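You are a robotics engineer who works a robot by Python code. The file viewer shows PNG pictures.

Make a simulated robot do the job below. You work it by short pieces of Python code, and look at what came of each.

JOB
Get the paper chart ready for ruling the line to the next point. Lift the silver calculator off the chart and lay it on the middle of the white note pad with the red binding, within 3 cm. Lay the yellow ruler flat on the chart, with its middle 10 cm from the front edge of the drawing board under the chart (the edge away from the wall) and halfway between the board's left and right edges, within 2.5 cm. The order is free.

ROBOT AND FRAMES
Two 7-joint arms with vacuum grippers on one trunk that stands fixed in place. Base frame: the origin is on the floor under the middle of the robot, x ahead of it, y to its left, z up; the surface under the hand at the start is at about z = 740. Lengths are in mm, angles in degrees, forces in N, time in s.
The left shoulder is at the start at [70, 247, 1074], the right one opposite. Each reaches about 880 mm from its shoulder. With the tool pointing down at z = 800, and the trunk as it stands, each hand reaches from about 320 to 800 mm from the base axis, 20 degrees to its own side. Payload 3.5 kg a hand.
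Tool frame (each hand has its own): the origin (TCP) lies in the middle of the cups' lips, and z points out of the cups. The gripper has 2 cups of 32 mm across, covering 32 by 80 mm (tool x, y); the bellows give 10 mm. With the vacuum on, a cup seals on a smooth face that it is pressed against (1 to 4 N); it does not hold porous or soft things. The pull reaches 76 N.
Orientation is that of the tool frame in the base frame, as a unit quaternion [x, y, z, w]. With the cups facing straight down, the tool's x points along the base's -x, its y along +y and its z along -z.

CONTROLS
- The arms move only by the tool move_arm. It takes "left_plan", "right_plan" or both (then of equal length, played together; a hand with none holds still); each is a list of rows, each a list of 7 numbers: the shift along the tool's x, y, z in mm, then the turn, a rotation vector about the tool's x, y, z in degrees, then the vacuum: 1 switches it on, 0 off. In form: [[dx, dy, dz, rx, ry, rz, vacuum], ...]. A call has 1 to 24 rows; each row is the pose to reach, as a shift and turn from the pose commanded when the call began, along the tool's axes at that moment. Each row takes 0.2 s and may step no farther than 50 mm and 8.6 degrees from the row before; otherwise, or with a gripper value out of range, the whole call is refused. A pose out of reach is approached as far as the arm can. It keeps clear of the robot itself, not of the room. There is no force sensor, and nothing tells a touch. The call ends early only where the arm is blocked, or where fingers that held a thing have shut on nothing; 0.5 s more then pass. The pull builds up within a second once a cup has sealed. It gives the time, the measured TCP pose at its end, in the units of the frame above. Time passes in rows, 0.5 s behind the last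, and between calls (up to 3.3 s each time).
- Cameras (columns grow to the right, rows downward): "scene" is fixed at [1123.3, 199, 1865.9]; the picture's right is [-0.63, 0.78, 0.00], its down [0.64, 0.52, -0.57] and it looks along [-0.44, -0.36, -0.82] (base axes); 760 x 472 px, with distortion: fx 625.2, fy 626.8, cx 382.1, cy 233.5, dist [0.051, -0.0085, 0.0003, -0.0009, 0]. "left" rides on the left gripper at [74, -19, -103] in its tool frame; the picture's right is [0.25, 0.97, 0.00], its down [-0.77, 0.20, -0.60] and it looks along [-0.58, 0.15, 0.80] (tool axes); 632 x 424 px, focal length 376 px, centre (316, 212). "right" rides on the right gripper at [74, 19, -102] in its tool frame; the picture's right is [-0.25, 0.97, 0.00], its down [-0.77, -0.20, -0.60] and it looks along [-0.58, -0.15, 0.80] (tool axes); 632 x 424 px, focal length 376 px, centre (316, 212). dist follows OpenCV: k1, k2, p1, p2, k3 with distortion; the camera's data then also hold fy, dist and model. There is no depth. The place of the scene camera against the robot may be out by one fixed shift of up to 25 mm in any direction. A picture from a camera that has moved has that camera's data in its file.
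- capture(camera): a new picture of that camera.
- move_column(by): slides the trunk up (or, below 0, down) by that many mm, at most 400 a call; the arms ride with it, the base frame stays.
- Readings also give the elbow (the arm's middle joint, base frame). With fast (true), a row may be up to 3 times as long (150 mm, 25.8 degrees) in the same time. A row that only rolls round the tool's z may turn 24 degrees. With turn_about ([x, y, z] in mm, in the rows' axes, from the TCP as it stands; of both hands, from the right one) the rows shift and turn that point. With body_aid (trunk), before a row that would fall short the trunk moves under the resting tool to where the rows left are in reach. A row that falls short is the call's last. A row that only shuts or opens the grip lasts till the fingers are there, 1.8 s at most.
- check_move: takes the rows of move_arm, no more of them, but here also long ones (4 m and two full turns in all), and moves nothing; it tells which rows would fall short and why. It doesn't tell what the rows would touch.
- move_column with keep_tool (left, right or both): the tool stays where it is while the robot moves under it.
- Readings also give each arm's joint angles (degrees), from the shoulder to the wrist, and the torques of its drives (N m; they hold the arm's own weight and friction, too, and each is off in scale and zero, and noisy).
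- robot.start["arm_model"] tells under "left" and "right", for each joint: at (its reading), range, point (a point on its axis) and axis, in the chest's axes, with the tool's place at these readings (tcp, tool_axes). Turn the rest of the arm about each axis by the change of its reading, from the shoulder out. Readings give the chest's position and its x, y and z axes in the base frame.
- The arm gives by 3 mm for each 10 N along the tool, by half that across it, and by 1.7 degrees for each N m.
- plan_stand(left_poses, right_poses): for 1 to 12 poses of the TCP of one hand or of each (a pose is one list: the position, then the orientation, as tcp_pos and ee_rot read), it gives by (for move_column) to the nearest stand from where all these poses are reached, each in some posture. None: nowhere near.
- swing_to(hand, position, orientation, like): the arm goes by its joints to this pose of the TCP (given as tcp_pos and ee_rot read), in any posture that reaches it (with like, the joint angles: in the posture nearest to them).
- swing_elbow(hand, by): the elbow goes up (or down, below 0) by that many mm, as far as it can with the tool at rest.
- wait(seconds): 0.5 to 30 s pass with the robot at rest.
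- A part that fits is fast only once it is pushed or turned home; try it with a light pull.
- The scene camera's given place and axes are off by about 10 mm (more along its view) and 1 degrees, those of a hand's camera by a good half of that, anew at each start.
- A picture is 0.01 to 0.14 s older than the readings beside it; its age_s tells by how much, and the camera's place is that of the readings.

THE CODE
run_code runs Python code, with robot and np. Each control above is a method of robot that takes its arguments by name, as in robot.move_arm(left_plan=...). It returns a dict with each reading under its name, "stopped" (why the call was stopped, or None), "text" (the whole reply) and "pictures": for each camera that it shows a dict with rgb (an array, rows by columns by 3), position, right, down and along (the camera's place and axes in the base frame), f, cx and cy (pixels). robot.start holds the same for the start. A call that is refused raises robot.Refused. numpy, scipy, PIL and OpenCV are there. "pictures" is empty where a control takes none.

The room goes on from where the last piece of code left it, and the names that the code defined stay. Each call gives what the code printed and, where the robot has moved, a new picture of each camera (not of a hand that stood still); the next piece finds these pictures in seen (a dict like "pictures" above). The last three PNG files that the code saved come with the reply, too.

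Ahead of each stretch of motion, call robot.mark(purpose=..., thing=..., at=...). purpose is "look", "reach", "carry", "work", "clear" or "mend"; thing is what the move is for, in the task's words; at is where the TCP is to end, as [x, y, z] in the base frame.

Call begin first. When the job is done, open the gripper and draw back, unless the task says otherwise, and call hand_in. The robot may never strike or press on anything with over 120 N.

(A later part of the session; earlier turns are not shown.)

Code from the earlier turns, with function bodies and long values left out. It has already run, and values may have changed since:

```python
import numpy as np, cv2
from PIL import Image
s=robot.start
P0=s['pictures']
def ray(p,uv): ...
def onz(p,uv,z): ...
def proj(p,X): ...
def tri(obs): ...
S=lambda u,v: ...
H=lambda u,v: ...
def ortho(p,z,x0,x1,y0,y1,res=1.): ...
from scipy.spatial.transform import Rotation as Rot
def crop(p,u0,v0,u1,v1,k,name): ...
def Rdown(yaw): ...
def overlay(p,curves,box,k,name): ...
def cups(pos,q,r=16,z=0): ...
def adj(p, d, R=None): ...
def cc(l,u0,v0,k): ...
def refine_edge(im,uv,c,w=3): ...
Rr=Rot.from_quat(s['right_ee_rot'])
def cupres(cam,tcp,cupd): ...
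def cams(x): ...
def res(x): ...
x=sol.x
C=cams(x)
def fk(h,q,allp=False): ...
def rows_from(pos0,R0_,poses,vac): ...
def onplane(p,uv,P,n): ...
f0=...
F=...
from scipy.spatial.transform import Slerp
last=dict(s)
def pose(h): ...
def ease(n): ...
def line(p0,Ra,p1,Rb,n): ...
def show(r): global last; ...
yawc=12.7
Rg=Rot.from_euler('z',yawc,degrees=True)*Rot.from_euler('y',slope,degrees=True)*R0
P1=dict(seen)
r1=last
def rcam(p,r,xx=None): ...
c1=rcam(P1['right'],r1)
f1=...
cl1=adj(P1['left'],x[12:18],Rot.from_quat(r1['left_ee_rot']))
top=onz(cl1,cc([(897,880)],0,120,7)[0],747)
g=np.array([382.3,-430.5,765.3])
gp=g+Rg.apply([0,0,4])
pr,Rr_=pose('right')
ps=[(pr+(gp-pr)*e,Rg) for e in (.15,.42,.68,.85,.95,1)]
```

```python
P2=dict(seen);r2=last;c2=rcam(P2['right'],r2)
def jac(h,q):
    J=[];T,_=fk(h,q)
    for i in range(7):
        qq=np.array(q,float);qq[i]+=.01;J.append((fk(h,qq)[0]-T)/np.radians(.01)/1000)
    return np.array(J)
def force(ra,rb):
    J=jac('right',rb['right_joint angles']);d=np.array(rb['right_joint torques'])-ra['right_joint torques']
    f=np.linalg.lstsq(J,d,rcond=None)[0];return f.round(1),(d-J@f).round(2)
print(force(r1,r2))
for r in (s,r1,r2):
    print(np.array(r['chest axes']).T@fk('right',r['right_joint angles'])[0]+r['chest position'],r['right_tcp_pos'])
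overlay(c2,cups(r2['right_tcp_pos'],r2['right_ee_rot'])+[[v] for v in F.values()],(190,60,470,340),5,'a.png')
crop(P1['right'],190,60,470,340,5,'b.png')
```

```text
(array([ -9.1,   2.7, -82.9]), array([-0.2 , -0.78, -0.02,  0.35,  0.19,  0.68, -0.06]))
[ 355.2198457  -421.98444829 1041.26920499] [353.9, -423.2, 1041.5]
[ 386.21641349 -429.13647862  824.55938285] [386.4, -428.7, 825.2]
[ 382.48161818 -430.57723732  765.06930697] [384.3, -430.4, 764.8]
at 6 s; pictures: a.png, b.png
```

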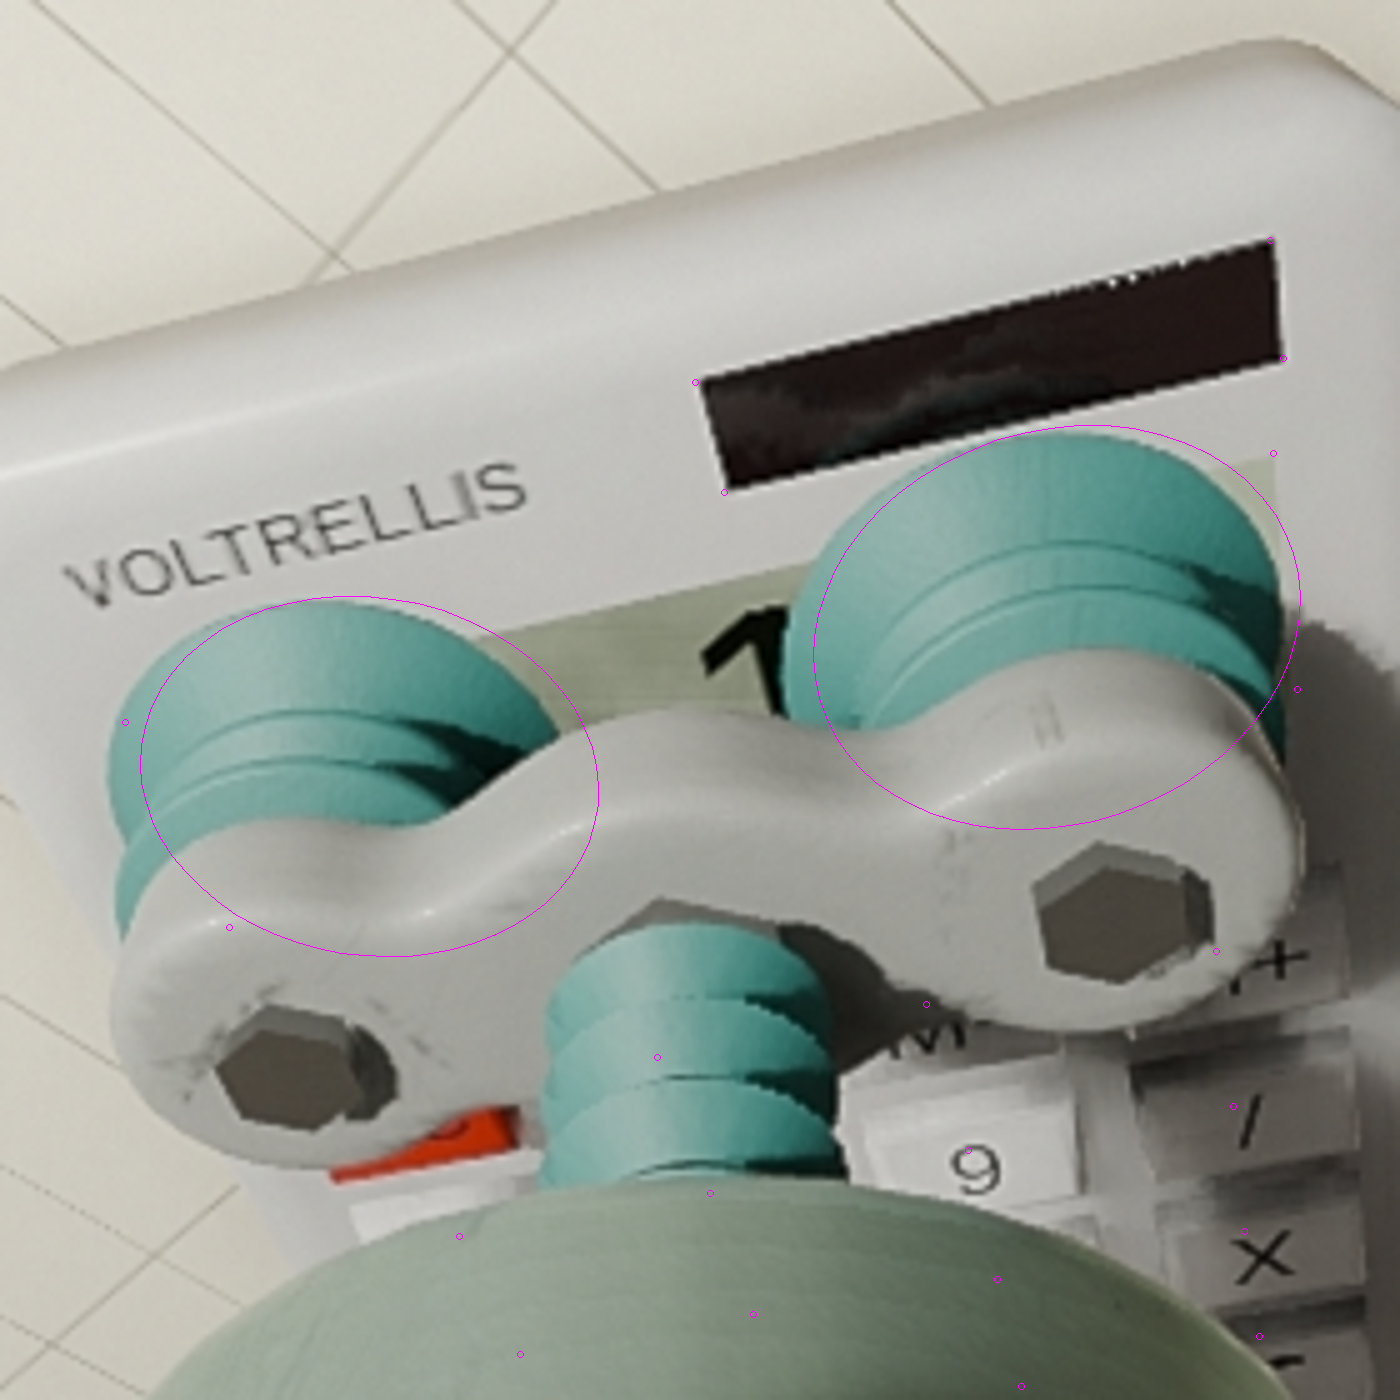

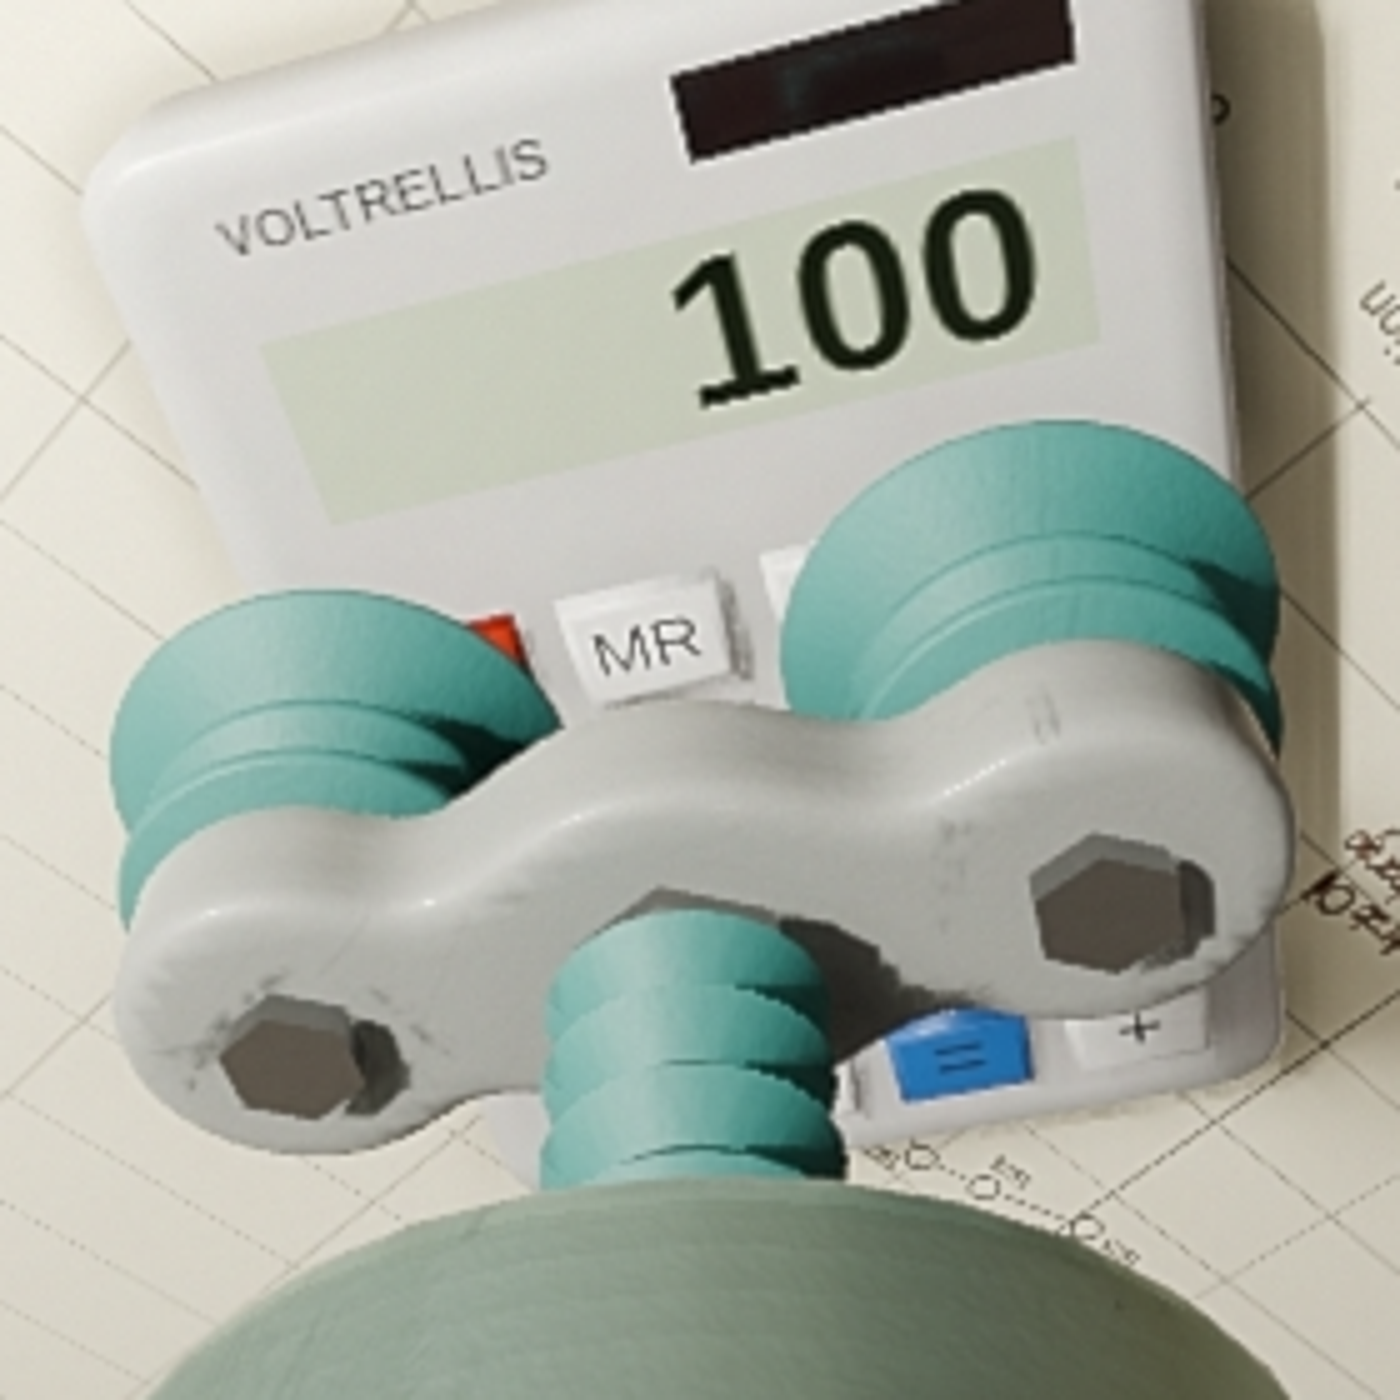

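```python
def fkpos(r): return np.array(r['chest axes']).T@fk('right',r['right_joint angles'])[0]+r['chest position']
def campos(p,r): return np.array(p['position'])-Rot.from_quat(r['right_ee_rot']).apply([74,19,-102])
for p,r in((P0,s),(P1,r1),(P2,r2)):print(fkpos(r).round(1),r['right_tcp_pos'],campos(p['right'],r).round(1))
padc=np.mean([[698.4,-185.3],[591.5,-80.4],[741,69.7],[847.5,-35.7]],0);print(padc)
yawp=45.3;Rp=Rot.from_euler('z',yawp-yawc,degrees=True)*Rg
place=np.r_[padc-41.5*np.array([np.cos(np.radians(yawp)),np.sin(np.radians(yawp))]),766];print(place)
robot.mark(purpose='carry',thing='silver calculator',at=place.tolist())
ps=[(gp+[0,0,h],Rg) for h in(5,15,32,50,60)]
show(robot.move_arm(right_plan=rows_from(gp,Rg,ps,1)))
cmd=(gp+[0,0,60],Rg)
```

```text
[ 355.2 -422.  1041.3] [353.9, -423.2, 1041.5] [ 353.  -420.6 1042.3]
[ 386.2 -429.1  824.6] [386.4, -428.7, 825.2] [ 387.1 -429.1  825.6]
[ 382.5 -430.6  765.1] [384.3, -430.4, 764.8] [ 383.2 -430.4  765.7]
[719.6   -57.925]
[690.40911983 -87.42317817 766.        ]
None t: 7.2
left_tcp_pos: [481.3, 219.8, 954.7]
left_ee_rot: [0.0, 1.0, 0.0, 0.0]
left_joint angles: [153.1, 23.5, 40.3, 107.3, 57.9, -48.3, -17.9]
left_joint torques: [13.63, -2.37, 6.11, -5.1, 0.07, -0.06, -0.17]
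left_elbow: [244.1, 371.4, 1262.0]
right_tcp_pos: [383.9, -432.2, 821.5]
right_ee_rot: [-0.112, 0.993, -0.004, -0.034]
right_joint angles: [147.0, -3.1, -43.3, 124.5, -25.0, -32.1, -37.2]
right_joint torques: [-10.37, 9.13, 5.72, 10.48, -0.02, 0.15, -0.01]
right_elbow: [285.2, -247.9, 1258.8]
right joints allow a turn about the tool's z of: [210.0, -140.0]
trunk travel left (down, up): [-470.0, 370.0]
chest position: [0.5, 0.4, 975.2]
chest axes: [[1.0, 0.0, -0.0002], [0.0, 1.0, -0.0002], [0.0002, 0.0002, 1.0]]
at 7 s; pictures: scene, right
```

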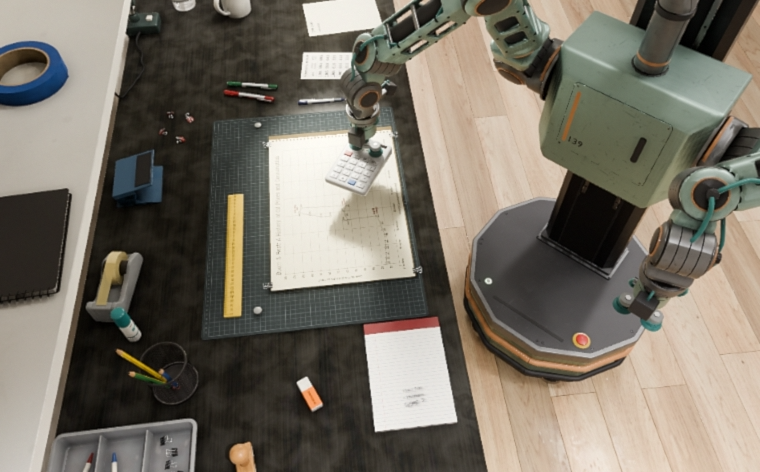

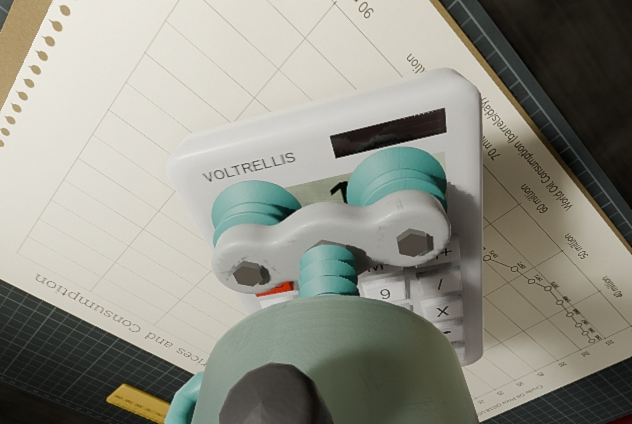

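```python
P3=dict(seen);r3=last
print(force(r1,r3))
from scipy.interpolate import PchipInterpolator
def arc(p0,Ra,p1,Rb,zs,n):
    # xy and turn eased over n rows, z given for each row
    sl=Slerp([0,1],Rot.concatenate([Ra,Rb]));e=np.r_[ease(n),np.ones(len(zs)-n)]
    return [(np.r_[(p0+(p1-p0)*k)[:2],z],sl(min(k,1))) for k,z in zip(e,zs)]
place[2]=764.5
zs=[822,823,824,824,824,824,824,824,823,821,817,811,803,794,785,777,771,767,764.5]
ps=arc(cmd[0],cmd[1],place,Rp,zs,15)
rp=rows_from(*cmd,ps,1)
ck=robot.check_move(right_plan=rp);print(ck['text'])
if 'every row' in ck['text'] and 'short' not in ck['text']:
    robot.mark(purpose='carry',thing='silver calculator',at=place.tolist())
    show(robot.move_arm(right_plan=rp));cmd=ps[-1]
    crop(robot.capture(camera='scene')['pictures']['scene'],330,270,500,450,6,'a.png')
```

```text
(array([ -4.8,   0.1, -77.7]), array([-0.58, -1.25, -0.06,  0.12,  0.18,  0.2 , -0.01]))
every row is in reach
None t: 11.3
left_tcp_pos: [481.3, 219.8, 954.7]
left_ee_rot: [0.0, 1.0, 0.0, 0.0]
left_joint angles: [153.1, 23.5, 40.3, 107.3, 57.9, -48.4, -17.9]
left_joint torques: [13.48, -3.25, 6.02, -4.83, 0.02, -0.04, -0.13]
left_elbow: [244.1, 371.4, 1262.0]
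right_tcp_pos: [693.6, -89.4, 766.4]
right_ee_rot: [-0.384, 0.923, -0.013, -0.03]
right_joint angles: [111.9, -15.5, -5.3, 47.4, -21.3, -65.8, -13.6]
right_joint torques: [-23.79, -0.07, 0.81, 17.08, -0.17, 0.08, -0.05]
right_elbow: [401.1, -157.9, 1075.0]
right joints allow a turn about the tool's z of: [260.0, -200.0]
trunk travel left (down, up): [-470.0, 370.0]
chest position: [0.5, 0.4, 975.1]
chest axes: [[1.0, 0.0, -0.0001], [0.0, 1.0, -0.0002], [0.0001, 0.0002, 1.0]]
at 11 s; pictures: scene, right, a.png
```

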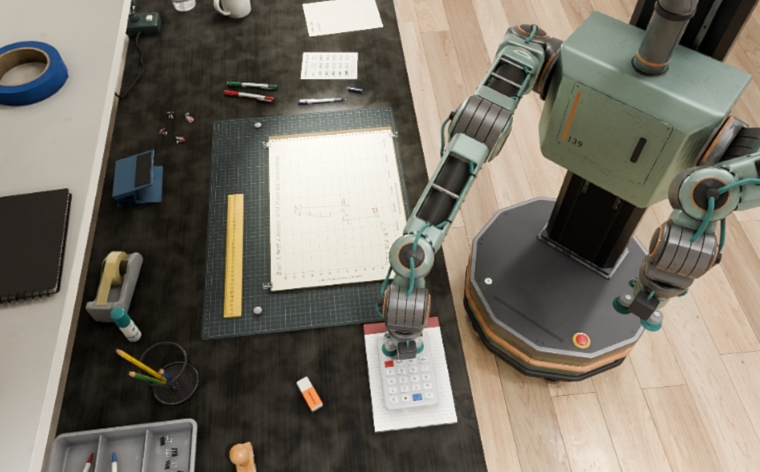

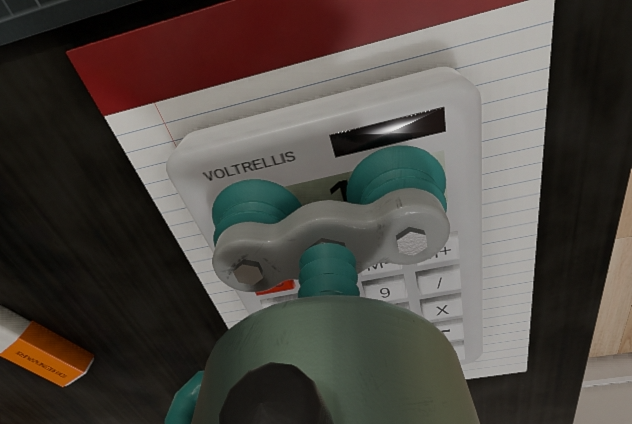

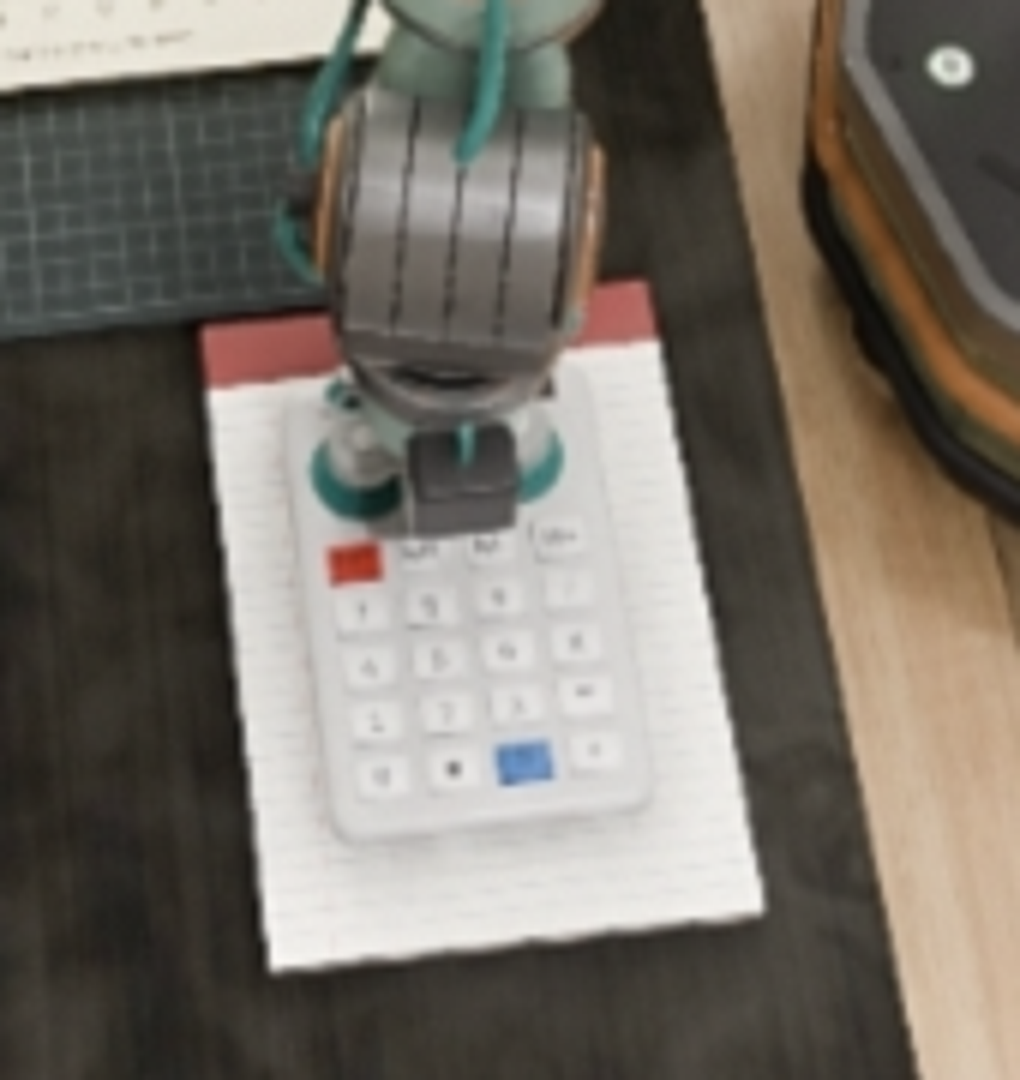

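```python
P4=dict(seen);r4=last
print(fkpos(r4),campos(P4['right'],r4))
up=cmd[0]+[0,0,50]
robot.mark(purpose='clear',thing='silver calculator',at=up.tolist())
ps=[(cmd[0]+[0,0,h],cmd[1]) for h in(0,1,4,14,32,50)]
show(robot.move_arm(right_plan=rows_from(*cmd,ps,0)));cmd=ps[-1]
```

```text
[693.47960432 -89.51971562 766.62394166] [692.90210245 -88.81405642 766.00142975]
None t: 13.3
left_tcp_pos: [481.1, 219.6, 954.8]
left_ee_rot: [0.0, 1.0, 0.0, 0.0]
left_joint angles: [153.1, 23.5, 40.3, 107.3, 57.9, -48.4, -17.9]
left_joint torques: [13.53, -2.83, 5.9, -5.0, 0.02, -0.06, -0.2]
left_elbow: [244.1, 371.4, 1262.0]
right_tcp_pos: [692.2, -88.5, 816.9]
right_ee_rot: [-0.384, 0.923, -0.013, -0.03]
right_joint angles: [116.4, -14.6, -3.2, 47.1, -21.9, -70.5, -13.1]
right_joint torques: [25.97, 3.6, -0.11, -8.19, -0.08, -0.18, -0.02]
right_elbow: [392.5, -159.7, 1098.8]
right joints allow a turn about the tool's z of: [260.0, -200.0]
trunk travel left (down, up): [-470.0, 370.0]
chest position: [0.3, 0.3, 975.1]
chest axes: [[1.0, 0.0, 0.0002], [0.0, 1.0, -0.0001], [-0.0002, 0.0001, 1.0]]
at 13 s; pictures: scene, right
```

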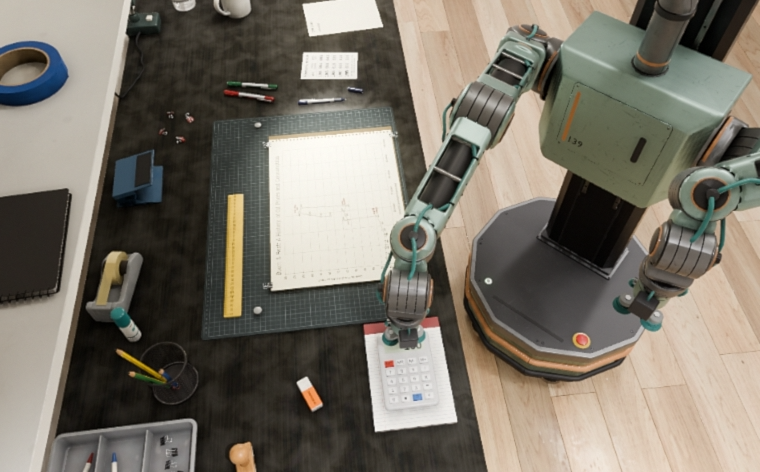

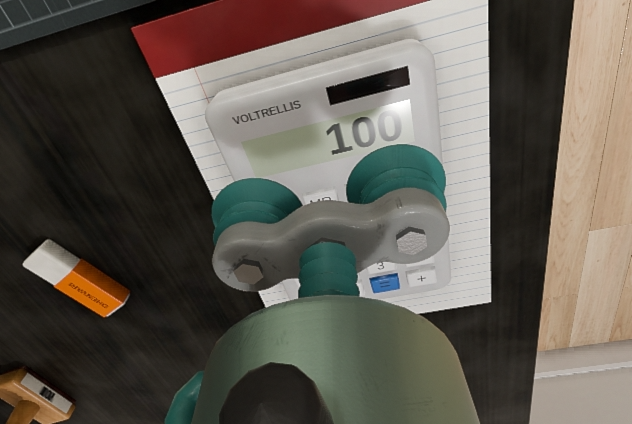

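```python
P5=dict(seen);r5=last
print(fkpos(r5),campos(P5['right'],r5),cmd[0]);print(fkpos(r3),campos(P3['right'],r3),gp+[0,0,60])
cmd=(cmd[0]+[1.8,-1.3,1.0],cmd[1])
eR=np.array([625.6,-624.]);eL=np.array([846.5,-403.5]);rc=(eR+eL)/2;ru=(eL-eR)/np.linalg.norm(eL-eR)
gr=np.r_[rc-100*ru,745];Rru=Rdown(np.degrees(np.arctan2(ru[1],ru[0]))-90)
zs=[817,819,821,822,822,822,822,822,821,819,816,812,807,802,797,792,788,785]
ps=arc(cmd[0],cmd[1],gr,Rru,zs,18)
rp=rows_from(*cmd,ps,0)
ck=robot.check_move(right_plan=rp+rows_from(*cmd,[(gr-[0,0,4],Rru)],0));print(ck['text'],gr)
if 'every row' in ck['text'] and 'short' not in ck['text']:
    robot.mark(purpose='reach',thing='yellow ruler',at=gr.tolist())
    show(robot.move_arm(right_plan=rp));cmd=ps[-1]
```

```text
[693.30265902 -88.69185722 818.45913299] [693.20210245 -88.11405642 817.40142975] [690.40911983 -87.42317817 814.5       ]
[ 383.78647643 -431.90667424  822.18570556] [ 383.80664056 -432.4663966   821.78110756] [ 382.0278006  -430.56134278  821.3097438 ]
every row is in reach [ 665.27527239 -584.39657056  745.        ]
None t: 17.4
left_tcp_pos: [481.1, 219.3, 954.8]
left_ee_rot: [0.0, 1.0, 0.0, 0.0]
left_joint angles: [153.2, 23.5, 40.3, 107.3, 57.9, -48.4, -17.8]
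left_joint torques: [13.69, -3.53, 5.84, -5.03, 0.05, -0.08, -0.19]
left_elbow: [243.1, 368.9, 1262.0]
right_tcp_pos: [663.8, -586.8, 785.6]
right_ee_rot: [0.385, 0.923, -0.003, 0.001]
right_joint angles: [106.7, 28.6, -8.4, 29.9, 0.0, -74.5, 15.4]
right_joint torques: [25.0, -2.44, 0.34, -8.39, -0.07, -0.08, -0.02]
right_elbow: [377.4, -419.6, 1036.1]
right joints allow a turn about the tool's z of: [180.0, -210.0]
trunk travel left (down, up): [-470.0, 370.0]
chest position: [0.4, 0.3, 975.1]
chest axes: [[1.0, 0.0, 0.0], [0.0, 1.0, -0.0001], [0.0, 0.0001, 1.0]]
at 17 s; pictures: scene, right
```

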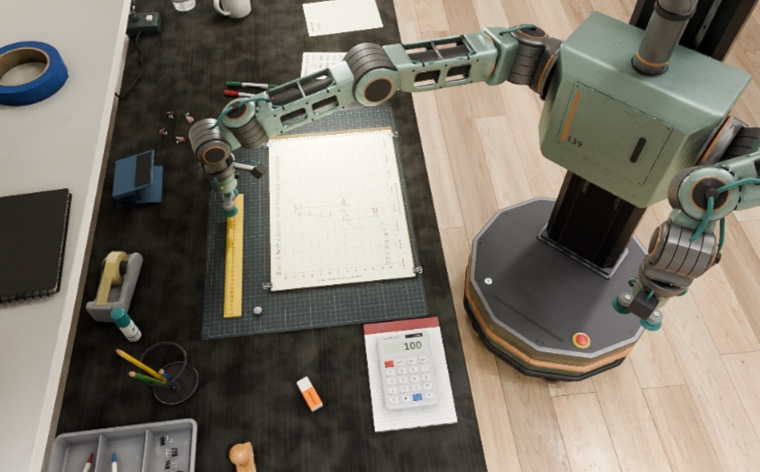

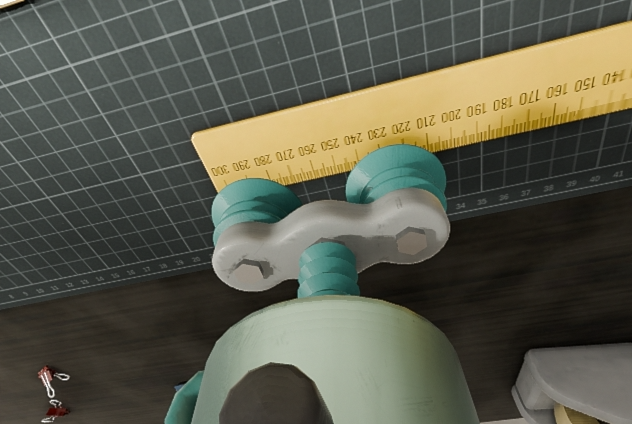

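```python
P6=dict(seen);r6=last
print(fkpos(r6),campos(P6['right'],r6),cmd[0])
for p,r in((P0,s),(P1,r1),(P2,r2),(P3,r3),(P4,r4),(P5,r5),(P6,r6)):
    Ri=Rot.from_quat(r['right_ee_rot']).inv();p=p['right']
    print(Ri.apply(p['position']-r['right_tcp_pos']).round(1),Ri.apply(p['along']).round(4),Ri.apply(p['right']).round(4))
camT={k:Rr.inv().apply(C['right'][k]) for k in('right','down','along')};camT['position']=Rr.inv().apply(C['right']['position']-s['right_tcp_pos'])
def tcam(p,pos,R):
    q=dict(p)
    for k in('right','down','along'):q[k]=R.apply(camT[k])
    q['position']=np.array(pos)+R.apply(camT['position']);return q
p6,R6=pose('right');c6=tcam(P6['right'],p6,R6)
overlay(c6,cups(p6,R6.as_quat())+cups([p6[0],p6[1],745],Rru.as_quat()),(170,10,632,270),3,'a.png')
def ortho2(p,z,o,u,ur,vr,res):
    v=np.array([u[1],-u[0]]);U,V=np.meshgrid(np.arange(*ur,res),np.arange(*vr,res))
    XY=np.array(o[:2])+U[...,None]*u+V[...,None]*v
    uv=proj(p,np.c_[XY.reshape(-1,2),np.full(U.size,z)]).reshape(*U.shape,2).astype(np.float32)
    return cv2.remap(p['rgb'],uv[...,0],uv[...,1],cv2.INTER_CUBIC)
O=ortho2(c6,745,p6,ru,(-100,150),(-80,60),.2);Image.fromarray(O).save('b.png')
```

```text
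[ 664.46266327 -586.09880888  787.41466949] [ 664.51743914 -585.19481445  786.60011038] [ 665.27527239 -584.39657056  785.        ]
[  74.9   21.6 -102.8] [-0.5868 -0.1541  0.7949] [-0.2537  0.9673  0.0002]
[  73.4   18.5 -102.4] [-0.5855 -0.1541  0.7959] [-0.2533  0.9673  0.001 ]
[  75.1   19.2 -102.8] [-0.5831 -0.1492  0.7987] [-0.2524  0.9676 -0.0037]
[  74.2   18.8 -102.3] [-0.5824 -0.1547  0.7981] [-0.2543  0.9671  0.0019]
[  74.1   19.9 -101.6] [-0.5844 -0.1518  0.7971] [-0.2515  0.9678 -0.0001]
[  73.1   18.6 -102.6] [-0.5823 -0.1511  0.7988] [-0.2523  0.9677 -0.001 ]
[  74.6   20.6 -103. ] [-0.5838 -0.1521  0.7975] [-0.2522  0.9676  0.    ]
at 17 s; pictures: a.png, b.png
```

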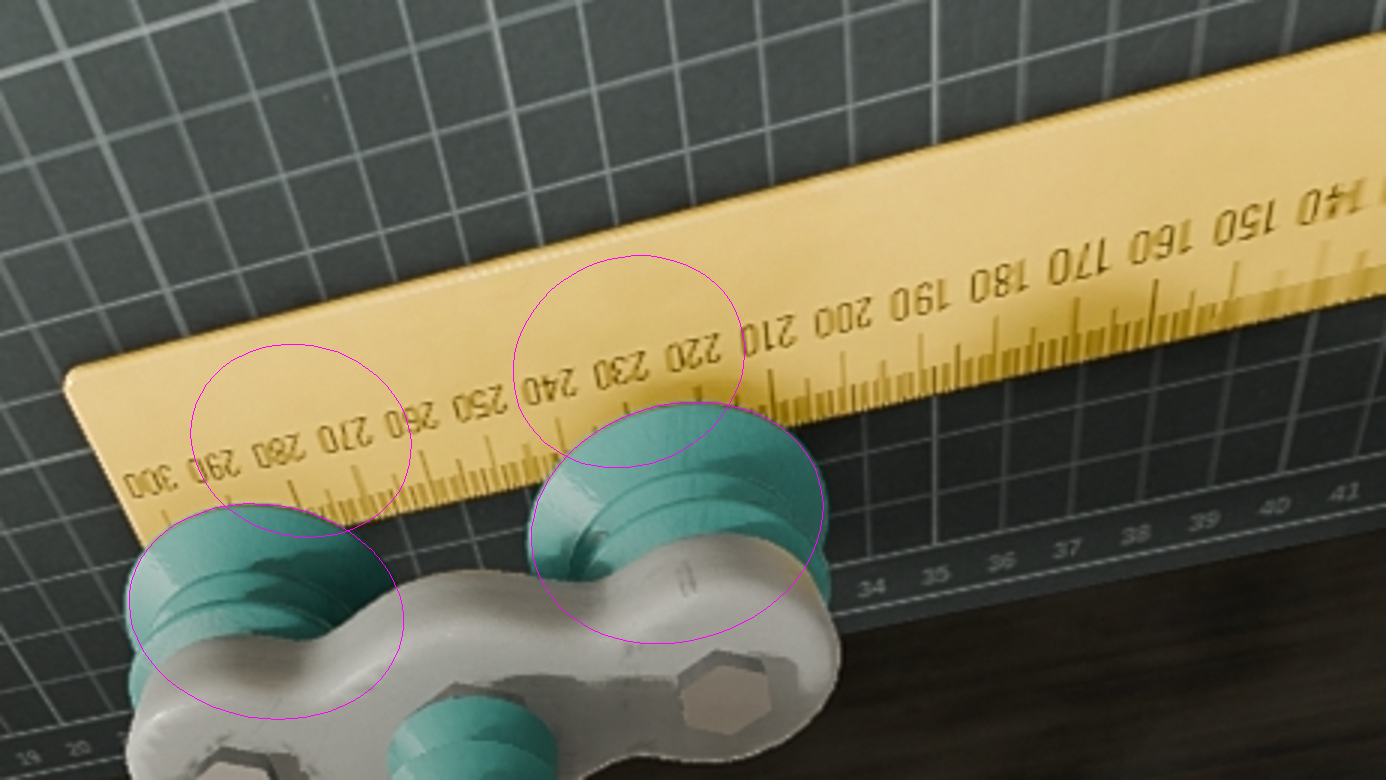

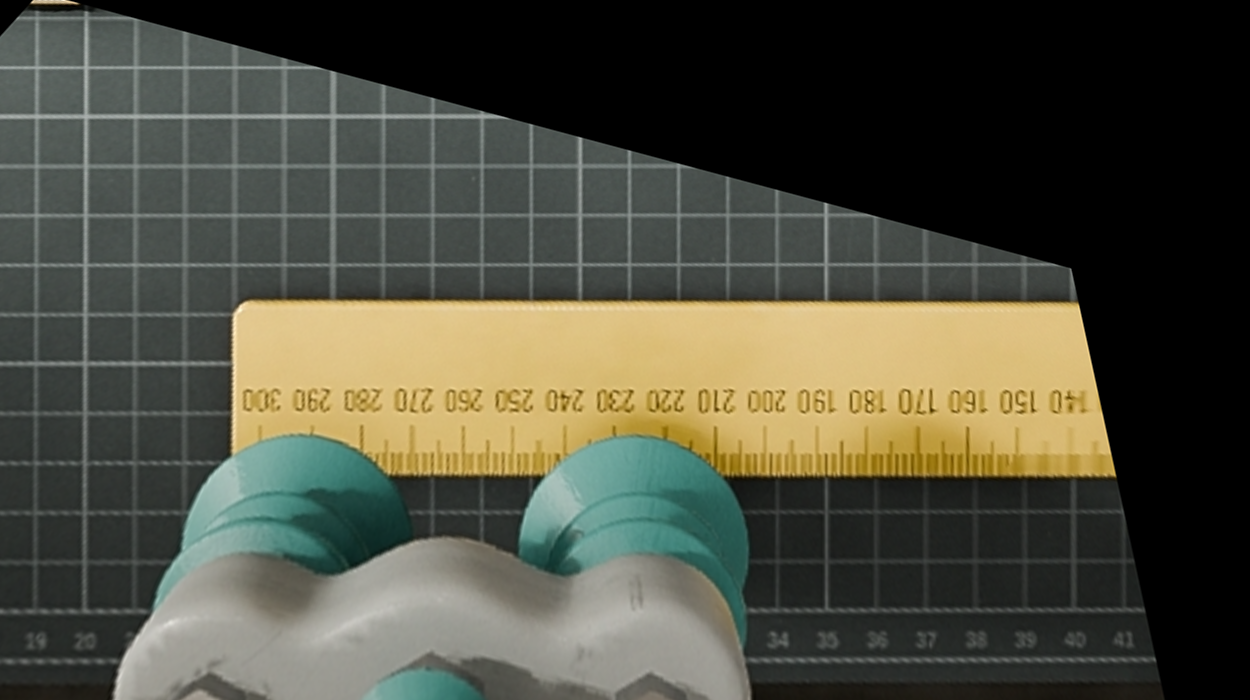

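```python
rv=np.array([ru[1],-ru[0]])
d=np.r_[-2.4*rv,-42.]
robot.mark(purpose='reach',thing='yellow ruler',at=(p6+d).tolist())
ps=[(cmd[0]+d*[a,a,b],cmd[1]) for a,b in((.3,.18),(.7,.48),(1,.74),(1,.9),(1,1),(1,1))]
show(robot.move_arm(right_plan=rows_from(*cmd,ps[:5],[0,0,0,0,1])));cmd=ps[-1]
print(force(r6,last))
```

```text
None t: 18.7
left_tcp_pos: [480.8, 220.0, 954.9]
left_ee_rot: [0.0, 1.0, 0.0, 0.0]
left_joint angles: [153.2, 23.5, 40.3, 107.3, 57.9, -48.4, -17.8]
left_joint torques: [13.17, -2.54, 5.83, -4.75, 0.01, -0.05, -0.16]
left_elbow: [243.1, 368.9, 1262.0]
right_tcp_pos: [662.6, -583.5, 745.0]
right_ee_rot: [0.384, 0.924, -0.004, 0.001]
right_joint angles: [103.1, 28.9, -6.7, 30.8, -0.1, -70.6, 15.7]
right_joint torques: [-24.34, 3.97, 0.69, 19.74, -0.18, -0.11, -0.08]
right_elbow: [378.5, -420.5, 1015.6]
right joints allow a turn about the tool's z of: [180.0, -210.0]
trunk travel left (down, up): [-470.0, 370.0]
chest position: [0.1, 0.9, 975.1]
chest axes: [[1.0, 0.0, 0.0004], [0.0, 1.0, -0.0008], [-0.0004, 0.0008, 1.0]]
(array([ -1.8,   1.3, -83.1]), array([ 0.29,  0.14,  0.14,  0.49, -0.03,  0.42, -0.06]))
at 19 s; pictures: scene, right
```

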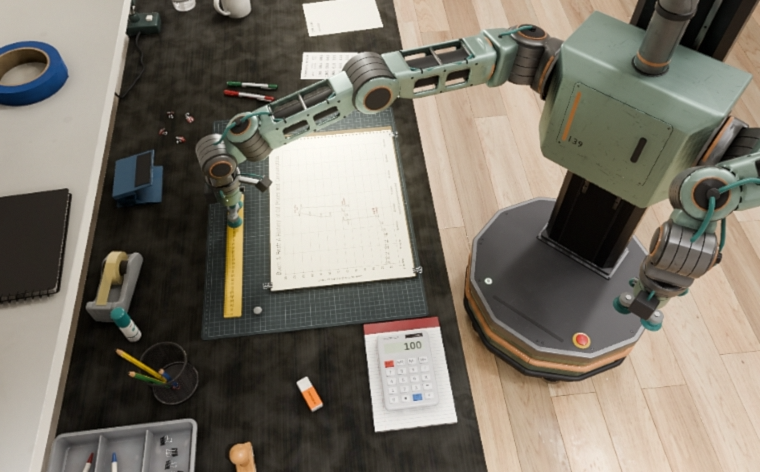

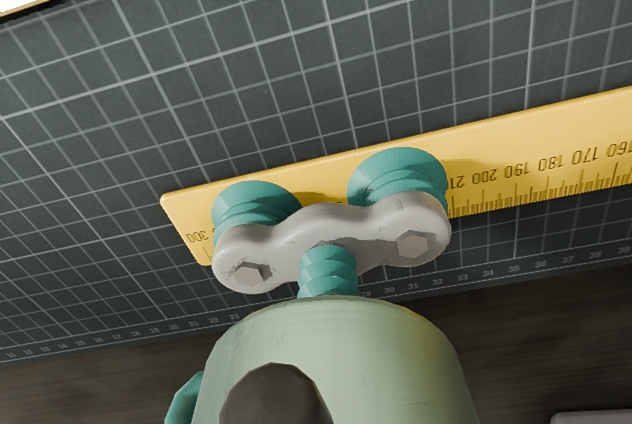

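```python
P7=dict(seen);r7=last
fL=np.array([543.4,-171.5]);fR=np.array([237.4,-478.5]);bu=(fL-fR)/np.linalg.norm(fL-fR);bv=np.array([bu[1],-bu[0]])
tgt=(fL+fR)/2+100*bv
now=np.mean([fkpos(r7),campos(P7['right'],r7),r7['right_tcp_pos']],0)
put=np.r_[tgt-102.5*ru-(now-cmd[0])[:2],cmd[0][2]+4]
print(tgt,now,cmd[0],put,bu,ru)
robot.mark(purpose='carry',thing='yellow ruler',at=put.tolist())
ps=[(cmd[0]+np.r_[-k*rv,h],cmd[1]) for k,h in((0,4),(0,13),(2,28),(5,43),(8,52))]
show(robot.move_arm(right_plan=rows_from(*cmd,ps,1)));cmd=ps[-1]
print(force(r6,last))
```

```text
[ 461.22593572 -395.59523234] [ 662.82045643 -583.67322215  745.18963888] [ 663.5797547 -582.6979771  743.       ] [ 389.44113819 -467.03272212  747.        ] [0.70595232 0.70825936] [0.70774728 0.70646571]
None t: 20.2
left_tcp_pos: [481.1, 219.5, 954.8]
left_ee_rot: [0.0, 1.0, 0.0, 0.0]
left_joint angles: [153.2, 23.4, 40.3, 107.3, 57.9, -48.4, -17.8]
left_joint torques: [13.81, -2.76, 5.68, -4.9, 0.07, -0.05, -0.17]
left_elbow: [243.1, 368.9, 1262.0]
right_tcp_pos: [657.1, -576.9, 794.7]
right_ee_rot: [0.384, 0.923, -0.003, 0.001]
right_joint angles: [111.9, 27.4, -10.5, 38.2, 1.0, -71.1, 15.1]
right_joint torques: [-22.64, 4.71, 0.71, 17.99, -0.14, -0.11, -0.02]
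right_elbow: [371.4, -416.8, 1061.0]
right joints allow a turn about the tool's z of: [190.0, -220.0]
trunk travel left (down, up): [-470.0, 370.0]
chest position: [0.4, 0.5, 975.1]
chest axes: [[1.0, 0.0, 0.0], [0.0, 1.0, -0.0003], [0.0, 0.0003, 1.0]]
(array([  1.9,   2.8, -81.4]), array([-0.24, -0.95, -1.16, -0.07,  0.47, -0.06,  0.  ]))
at 20 s; pictures: scene, right
```

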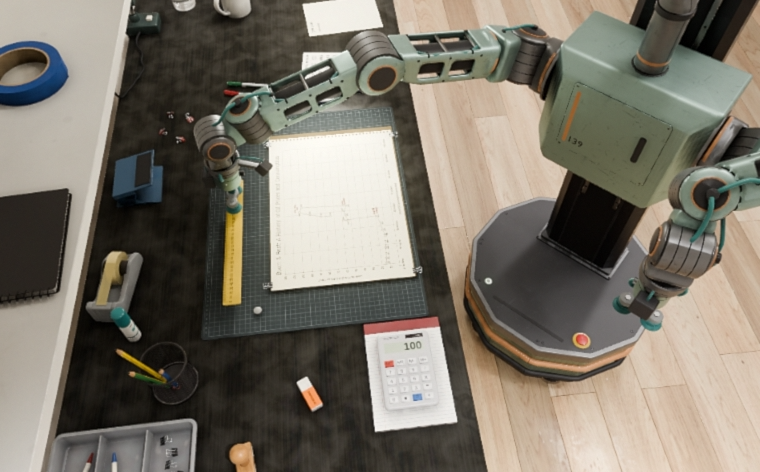

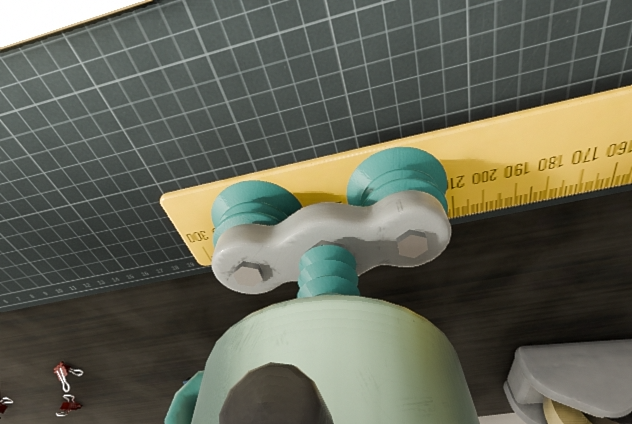

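```python
P8=dict(seen);r8=last
zs=[796,797,798,798,798,797,795,791,785,778,770,762,755,750,747]
ps=arc(cmd[0],cmd[1],put,cmd[1],zs,12)
rp=rows_from(*cmd,ps,1)
ck=robot.check_move(right_plan=rp);print(ck['text'])
if 'every row' in ck['text'] and 'short' not in ck['text']:
    robot.mark(purpose='carry',thing='yellow ruler',at=put.tolist())
    show(robot.move_arm(right_plan=rp));cmd=ps[-1]
    print(fkpos(last))
```

```text
every row is in reach
None t: 23.7
left_tcp_pos: [480.8, 219.8, 954.8]
left_ee_rot: [0.0, 1.0, 0.0, 0.0]
left_joint angles: [153.2, 23.4, 40.3, 107.3, 57.9, -48.4, -17.8]
left_joint torques: [13.38, -2.73, 5.98, -4.94, 0.08, -0.06, -0.19]
left_elbow: [243.1, 368.9, 1262.0]
right_tcp_pos: [388.1, -466.0, 748.6]
right_ee_rot: [0.384, 0.923, -0.002, -0.001]
right_joint angles: [148.8, 21.1, -27.8, 122.3, 2.0, -20.7, 10.1]
right_joint torques: [-13.27, 8.19, 0.53, 8.28, -0.4, 0.15, -0.05]
right_elbow: [262.8, -390.9, 1241.6]
right joints allow a turn about the tool's z of: [170.0, -190.0]
trunk travel left (down, up): [-470.0, 370.0]
chest position: [0.1, 0.8, 974.9]
chest axes: [[1.0, -0.0001, 0.0004], [0.0001, 1.0, -0.0007], [-0.0004, 0.0007, 1.0]]
[ 388.27209704 -465.81624154  750.75795162]
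at 24 s; pictures: scene, right
```

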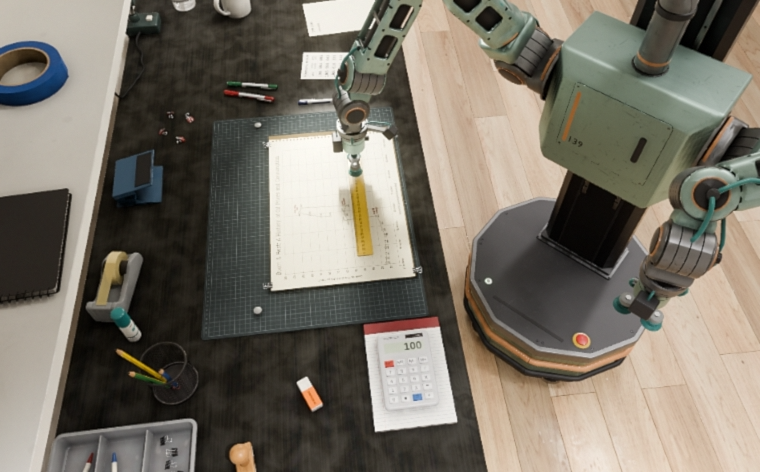

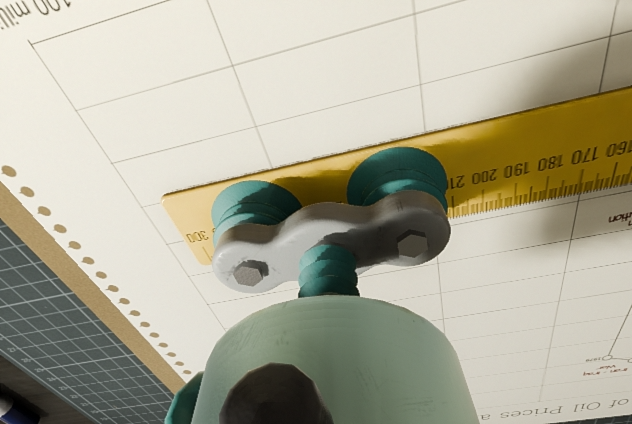

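```python
P9=dict(seen);r9=last
mid=onz(C['scene'],(365.5,255.3),749.5)[:2]-156*ru
print(mid,tgt)
if np.linalg.norm(mid-tgt)<10:
    robot.mark(purpose='clear',thing='yellow ruler',at=(cmd[0]+[0,0,180]).tolist())
    ps=[(cmd[0]+[0,0,h],cmd[1]) for h in(0,1,4,14,36,70,110,145,170,180)]
    show(robot.move_arm(right_plan=rows_from(*cmd,ps,0)));cmd=ps[-1]
```

```text
[ 461.19251474 -393.40938155] [ 461.22593572 -395.59523234]
None t: 26.5
left_tcp_pos: [480.9, 219.0, 953.1]
left_ee_rot: [0.0, 1.0, 0.0, 0.0]
left_joint angles: [153.1, 23.5, 40.3, 107.4, 57.9, -48.3, -17.8]
left_joint torques: [14.0, -2.87, 5.95, -5.22, 0.1, -0.08, -0.17]
left_elbow: [243.1, 368.9, 1262.0]
right_tcp_pos: [388.6, -467.4, 927.3]
right_ee_rot: [0.384, 0.923, -0.002, 0.0]
right_joint angles: [166.2, 4.4, -37.9, 117.4, -7.3, -48.6, 12.8]
right_joint torques: [12.64, -4.88, -0.23, -7.4, 0.02, -0.14, -0.07]
right_elbow: [177.5, -294.4, 1312.5]
right joints allow a turn about the tool's z of: [160.0, -200.0]
trunk travel left (down, up): [-470.0, 370.0]
chest position: [0.5, 0.1, 975.3]
chest axes: [[1.0, 0.0, -0.0001], [0.0, 1.0, 0.0001], [0.0001, -0.0001, 1.0]]
at 26 s; pictures: scene, right
```

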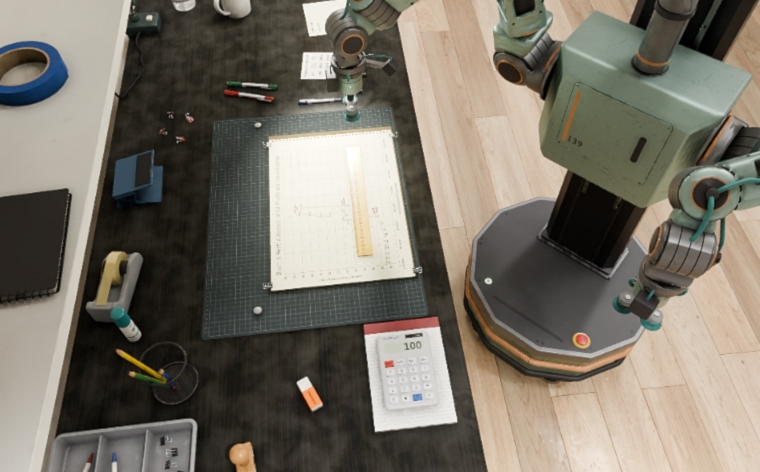

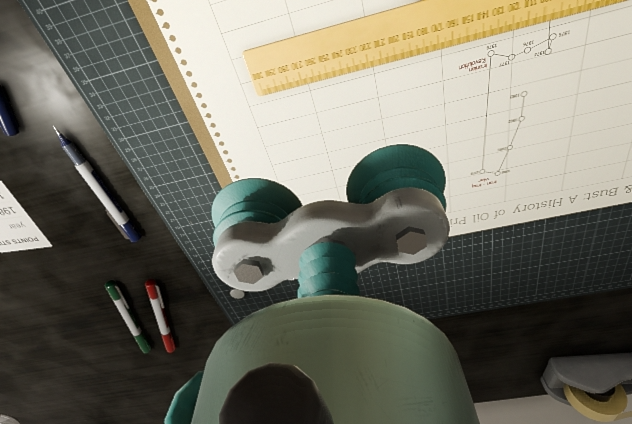

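```python
cs=adj(seen['scene'],x[:6]);cr_=rcam(seen['right'],last)
e1=(onz(cr_,(243,50),749)+onz(cr_,(259,97),749))[:2]/2;e2=onz(cs,(365.5,255.3),749.5)[:2];m=(e1+e2)/2
print('ruler length',np.linalg.norm(e1-e2),'from front',(m-fR)@bv,'off centre',(m-(fL+fR)/2)@bu)
def rect(c,u,a,b,z):
    v=np.array([u[1],-u[0]]);return [np.r_[c+i*a*u+j*b*v,z] for i,j in((1,1),(1,-1),(-1,-1),(-1,1),(1,1))]
overlay(cs,[rect(tgt,bu,156,17.5,749.5),rect(padc,bu,75,50,760),rect((fL+fR)/2+150*bv,bu,217,150,746.5)],(250,110,480,450),4,'a.png')
Image.fromarray(np.clip(np.abs(seen['scene']['rgb'].astype(int)-P0['scene']['rgb'])*3,0,255).astype(np.uint8)).resize((1520,944)).save('b.png')
```

```text
ruler length 313.4560346957419 from front 98.4729808753213 off centre 0.7964406033422822
at 26 s; pictures: a.png, b.png
```

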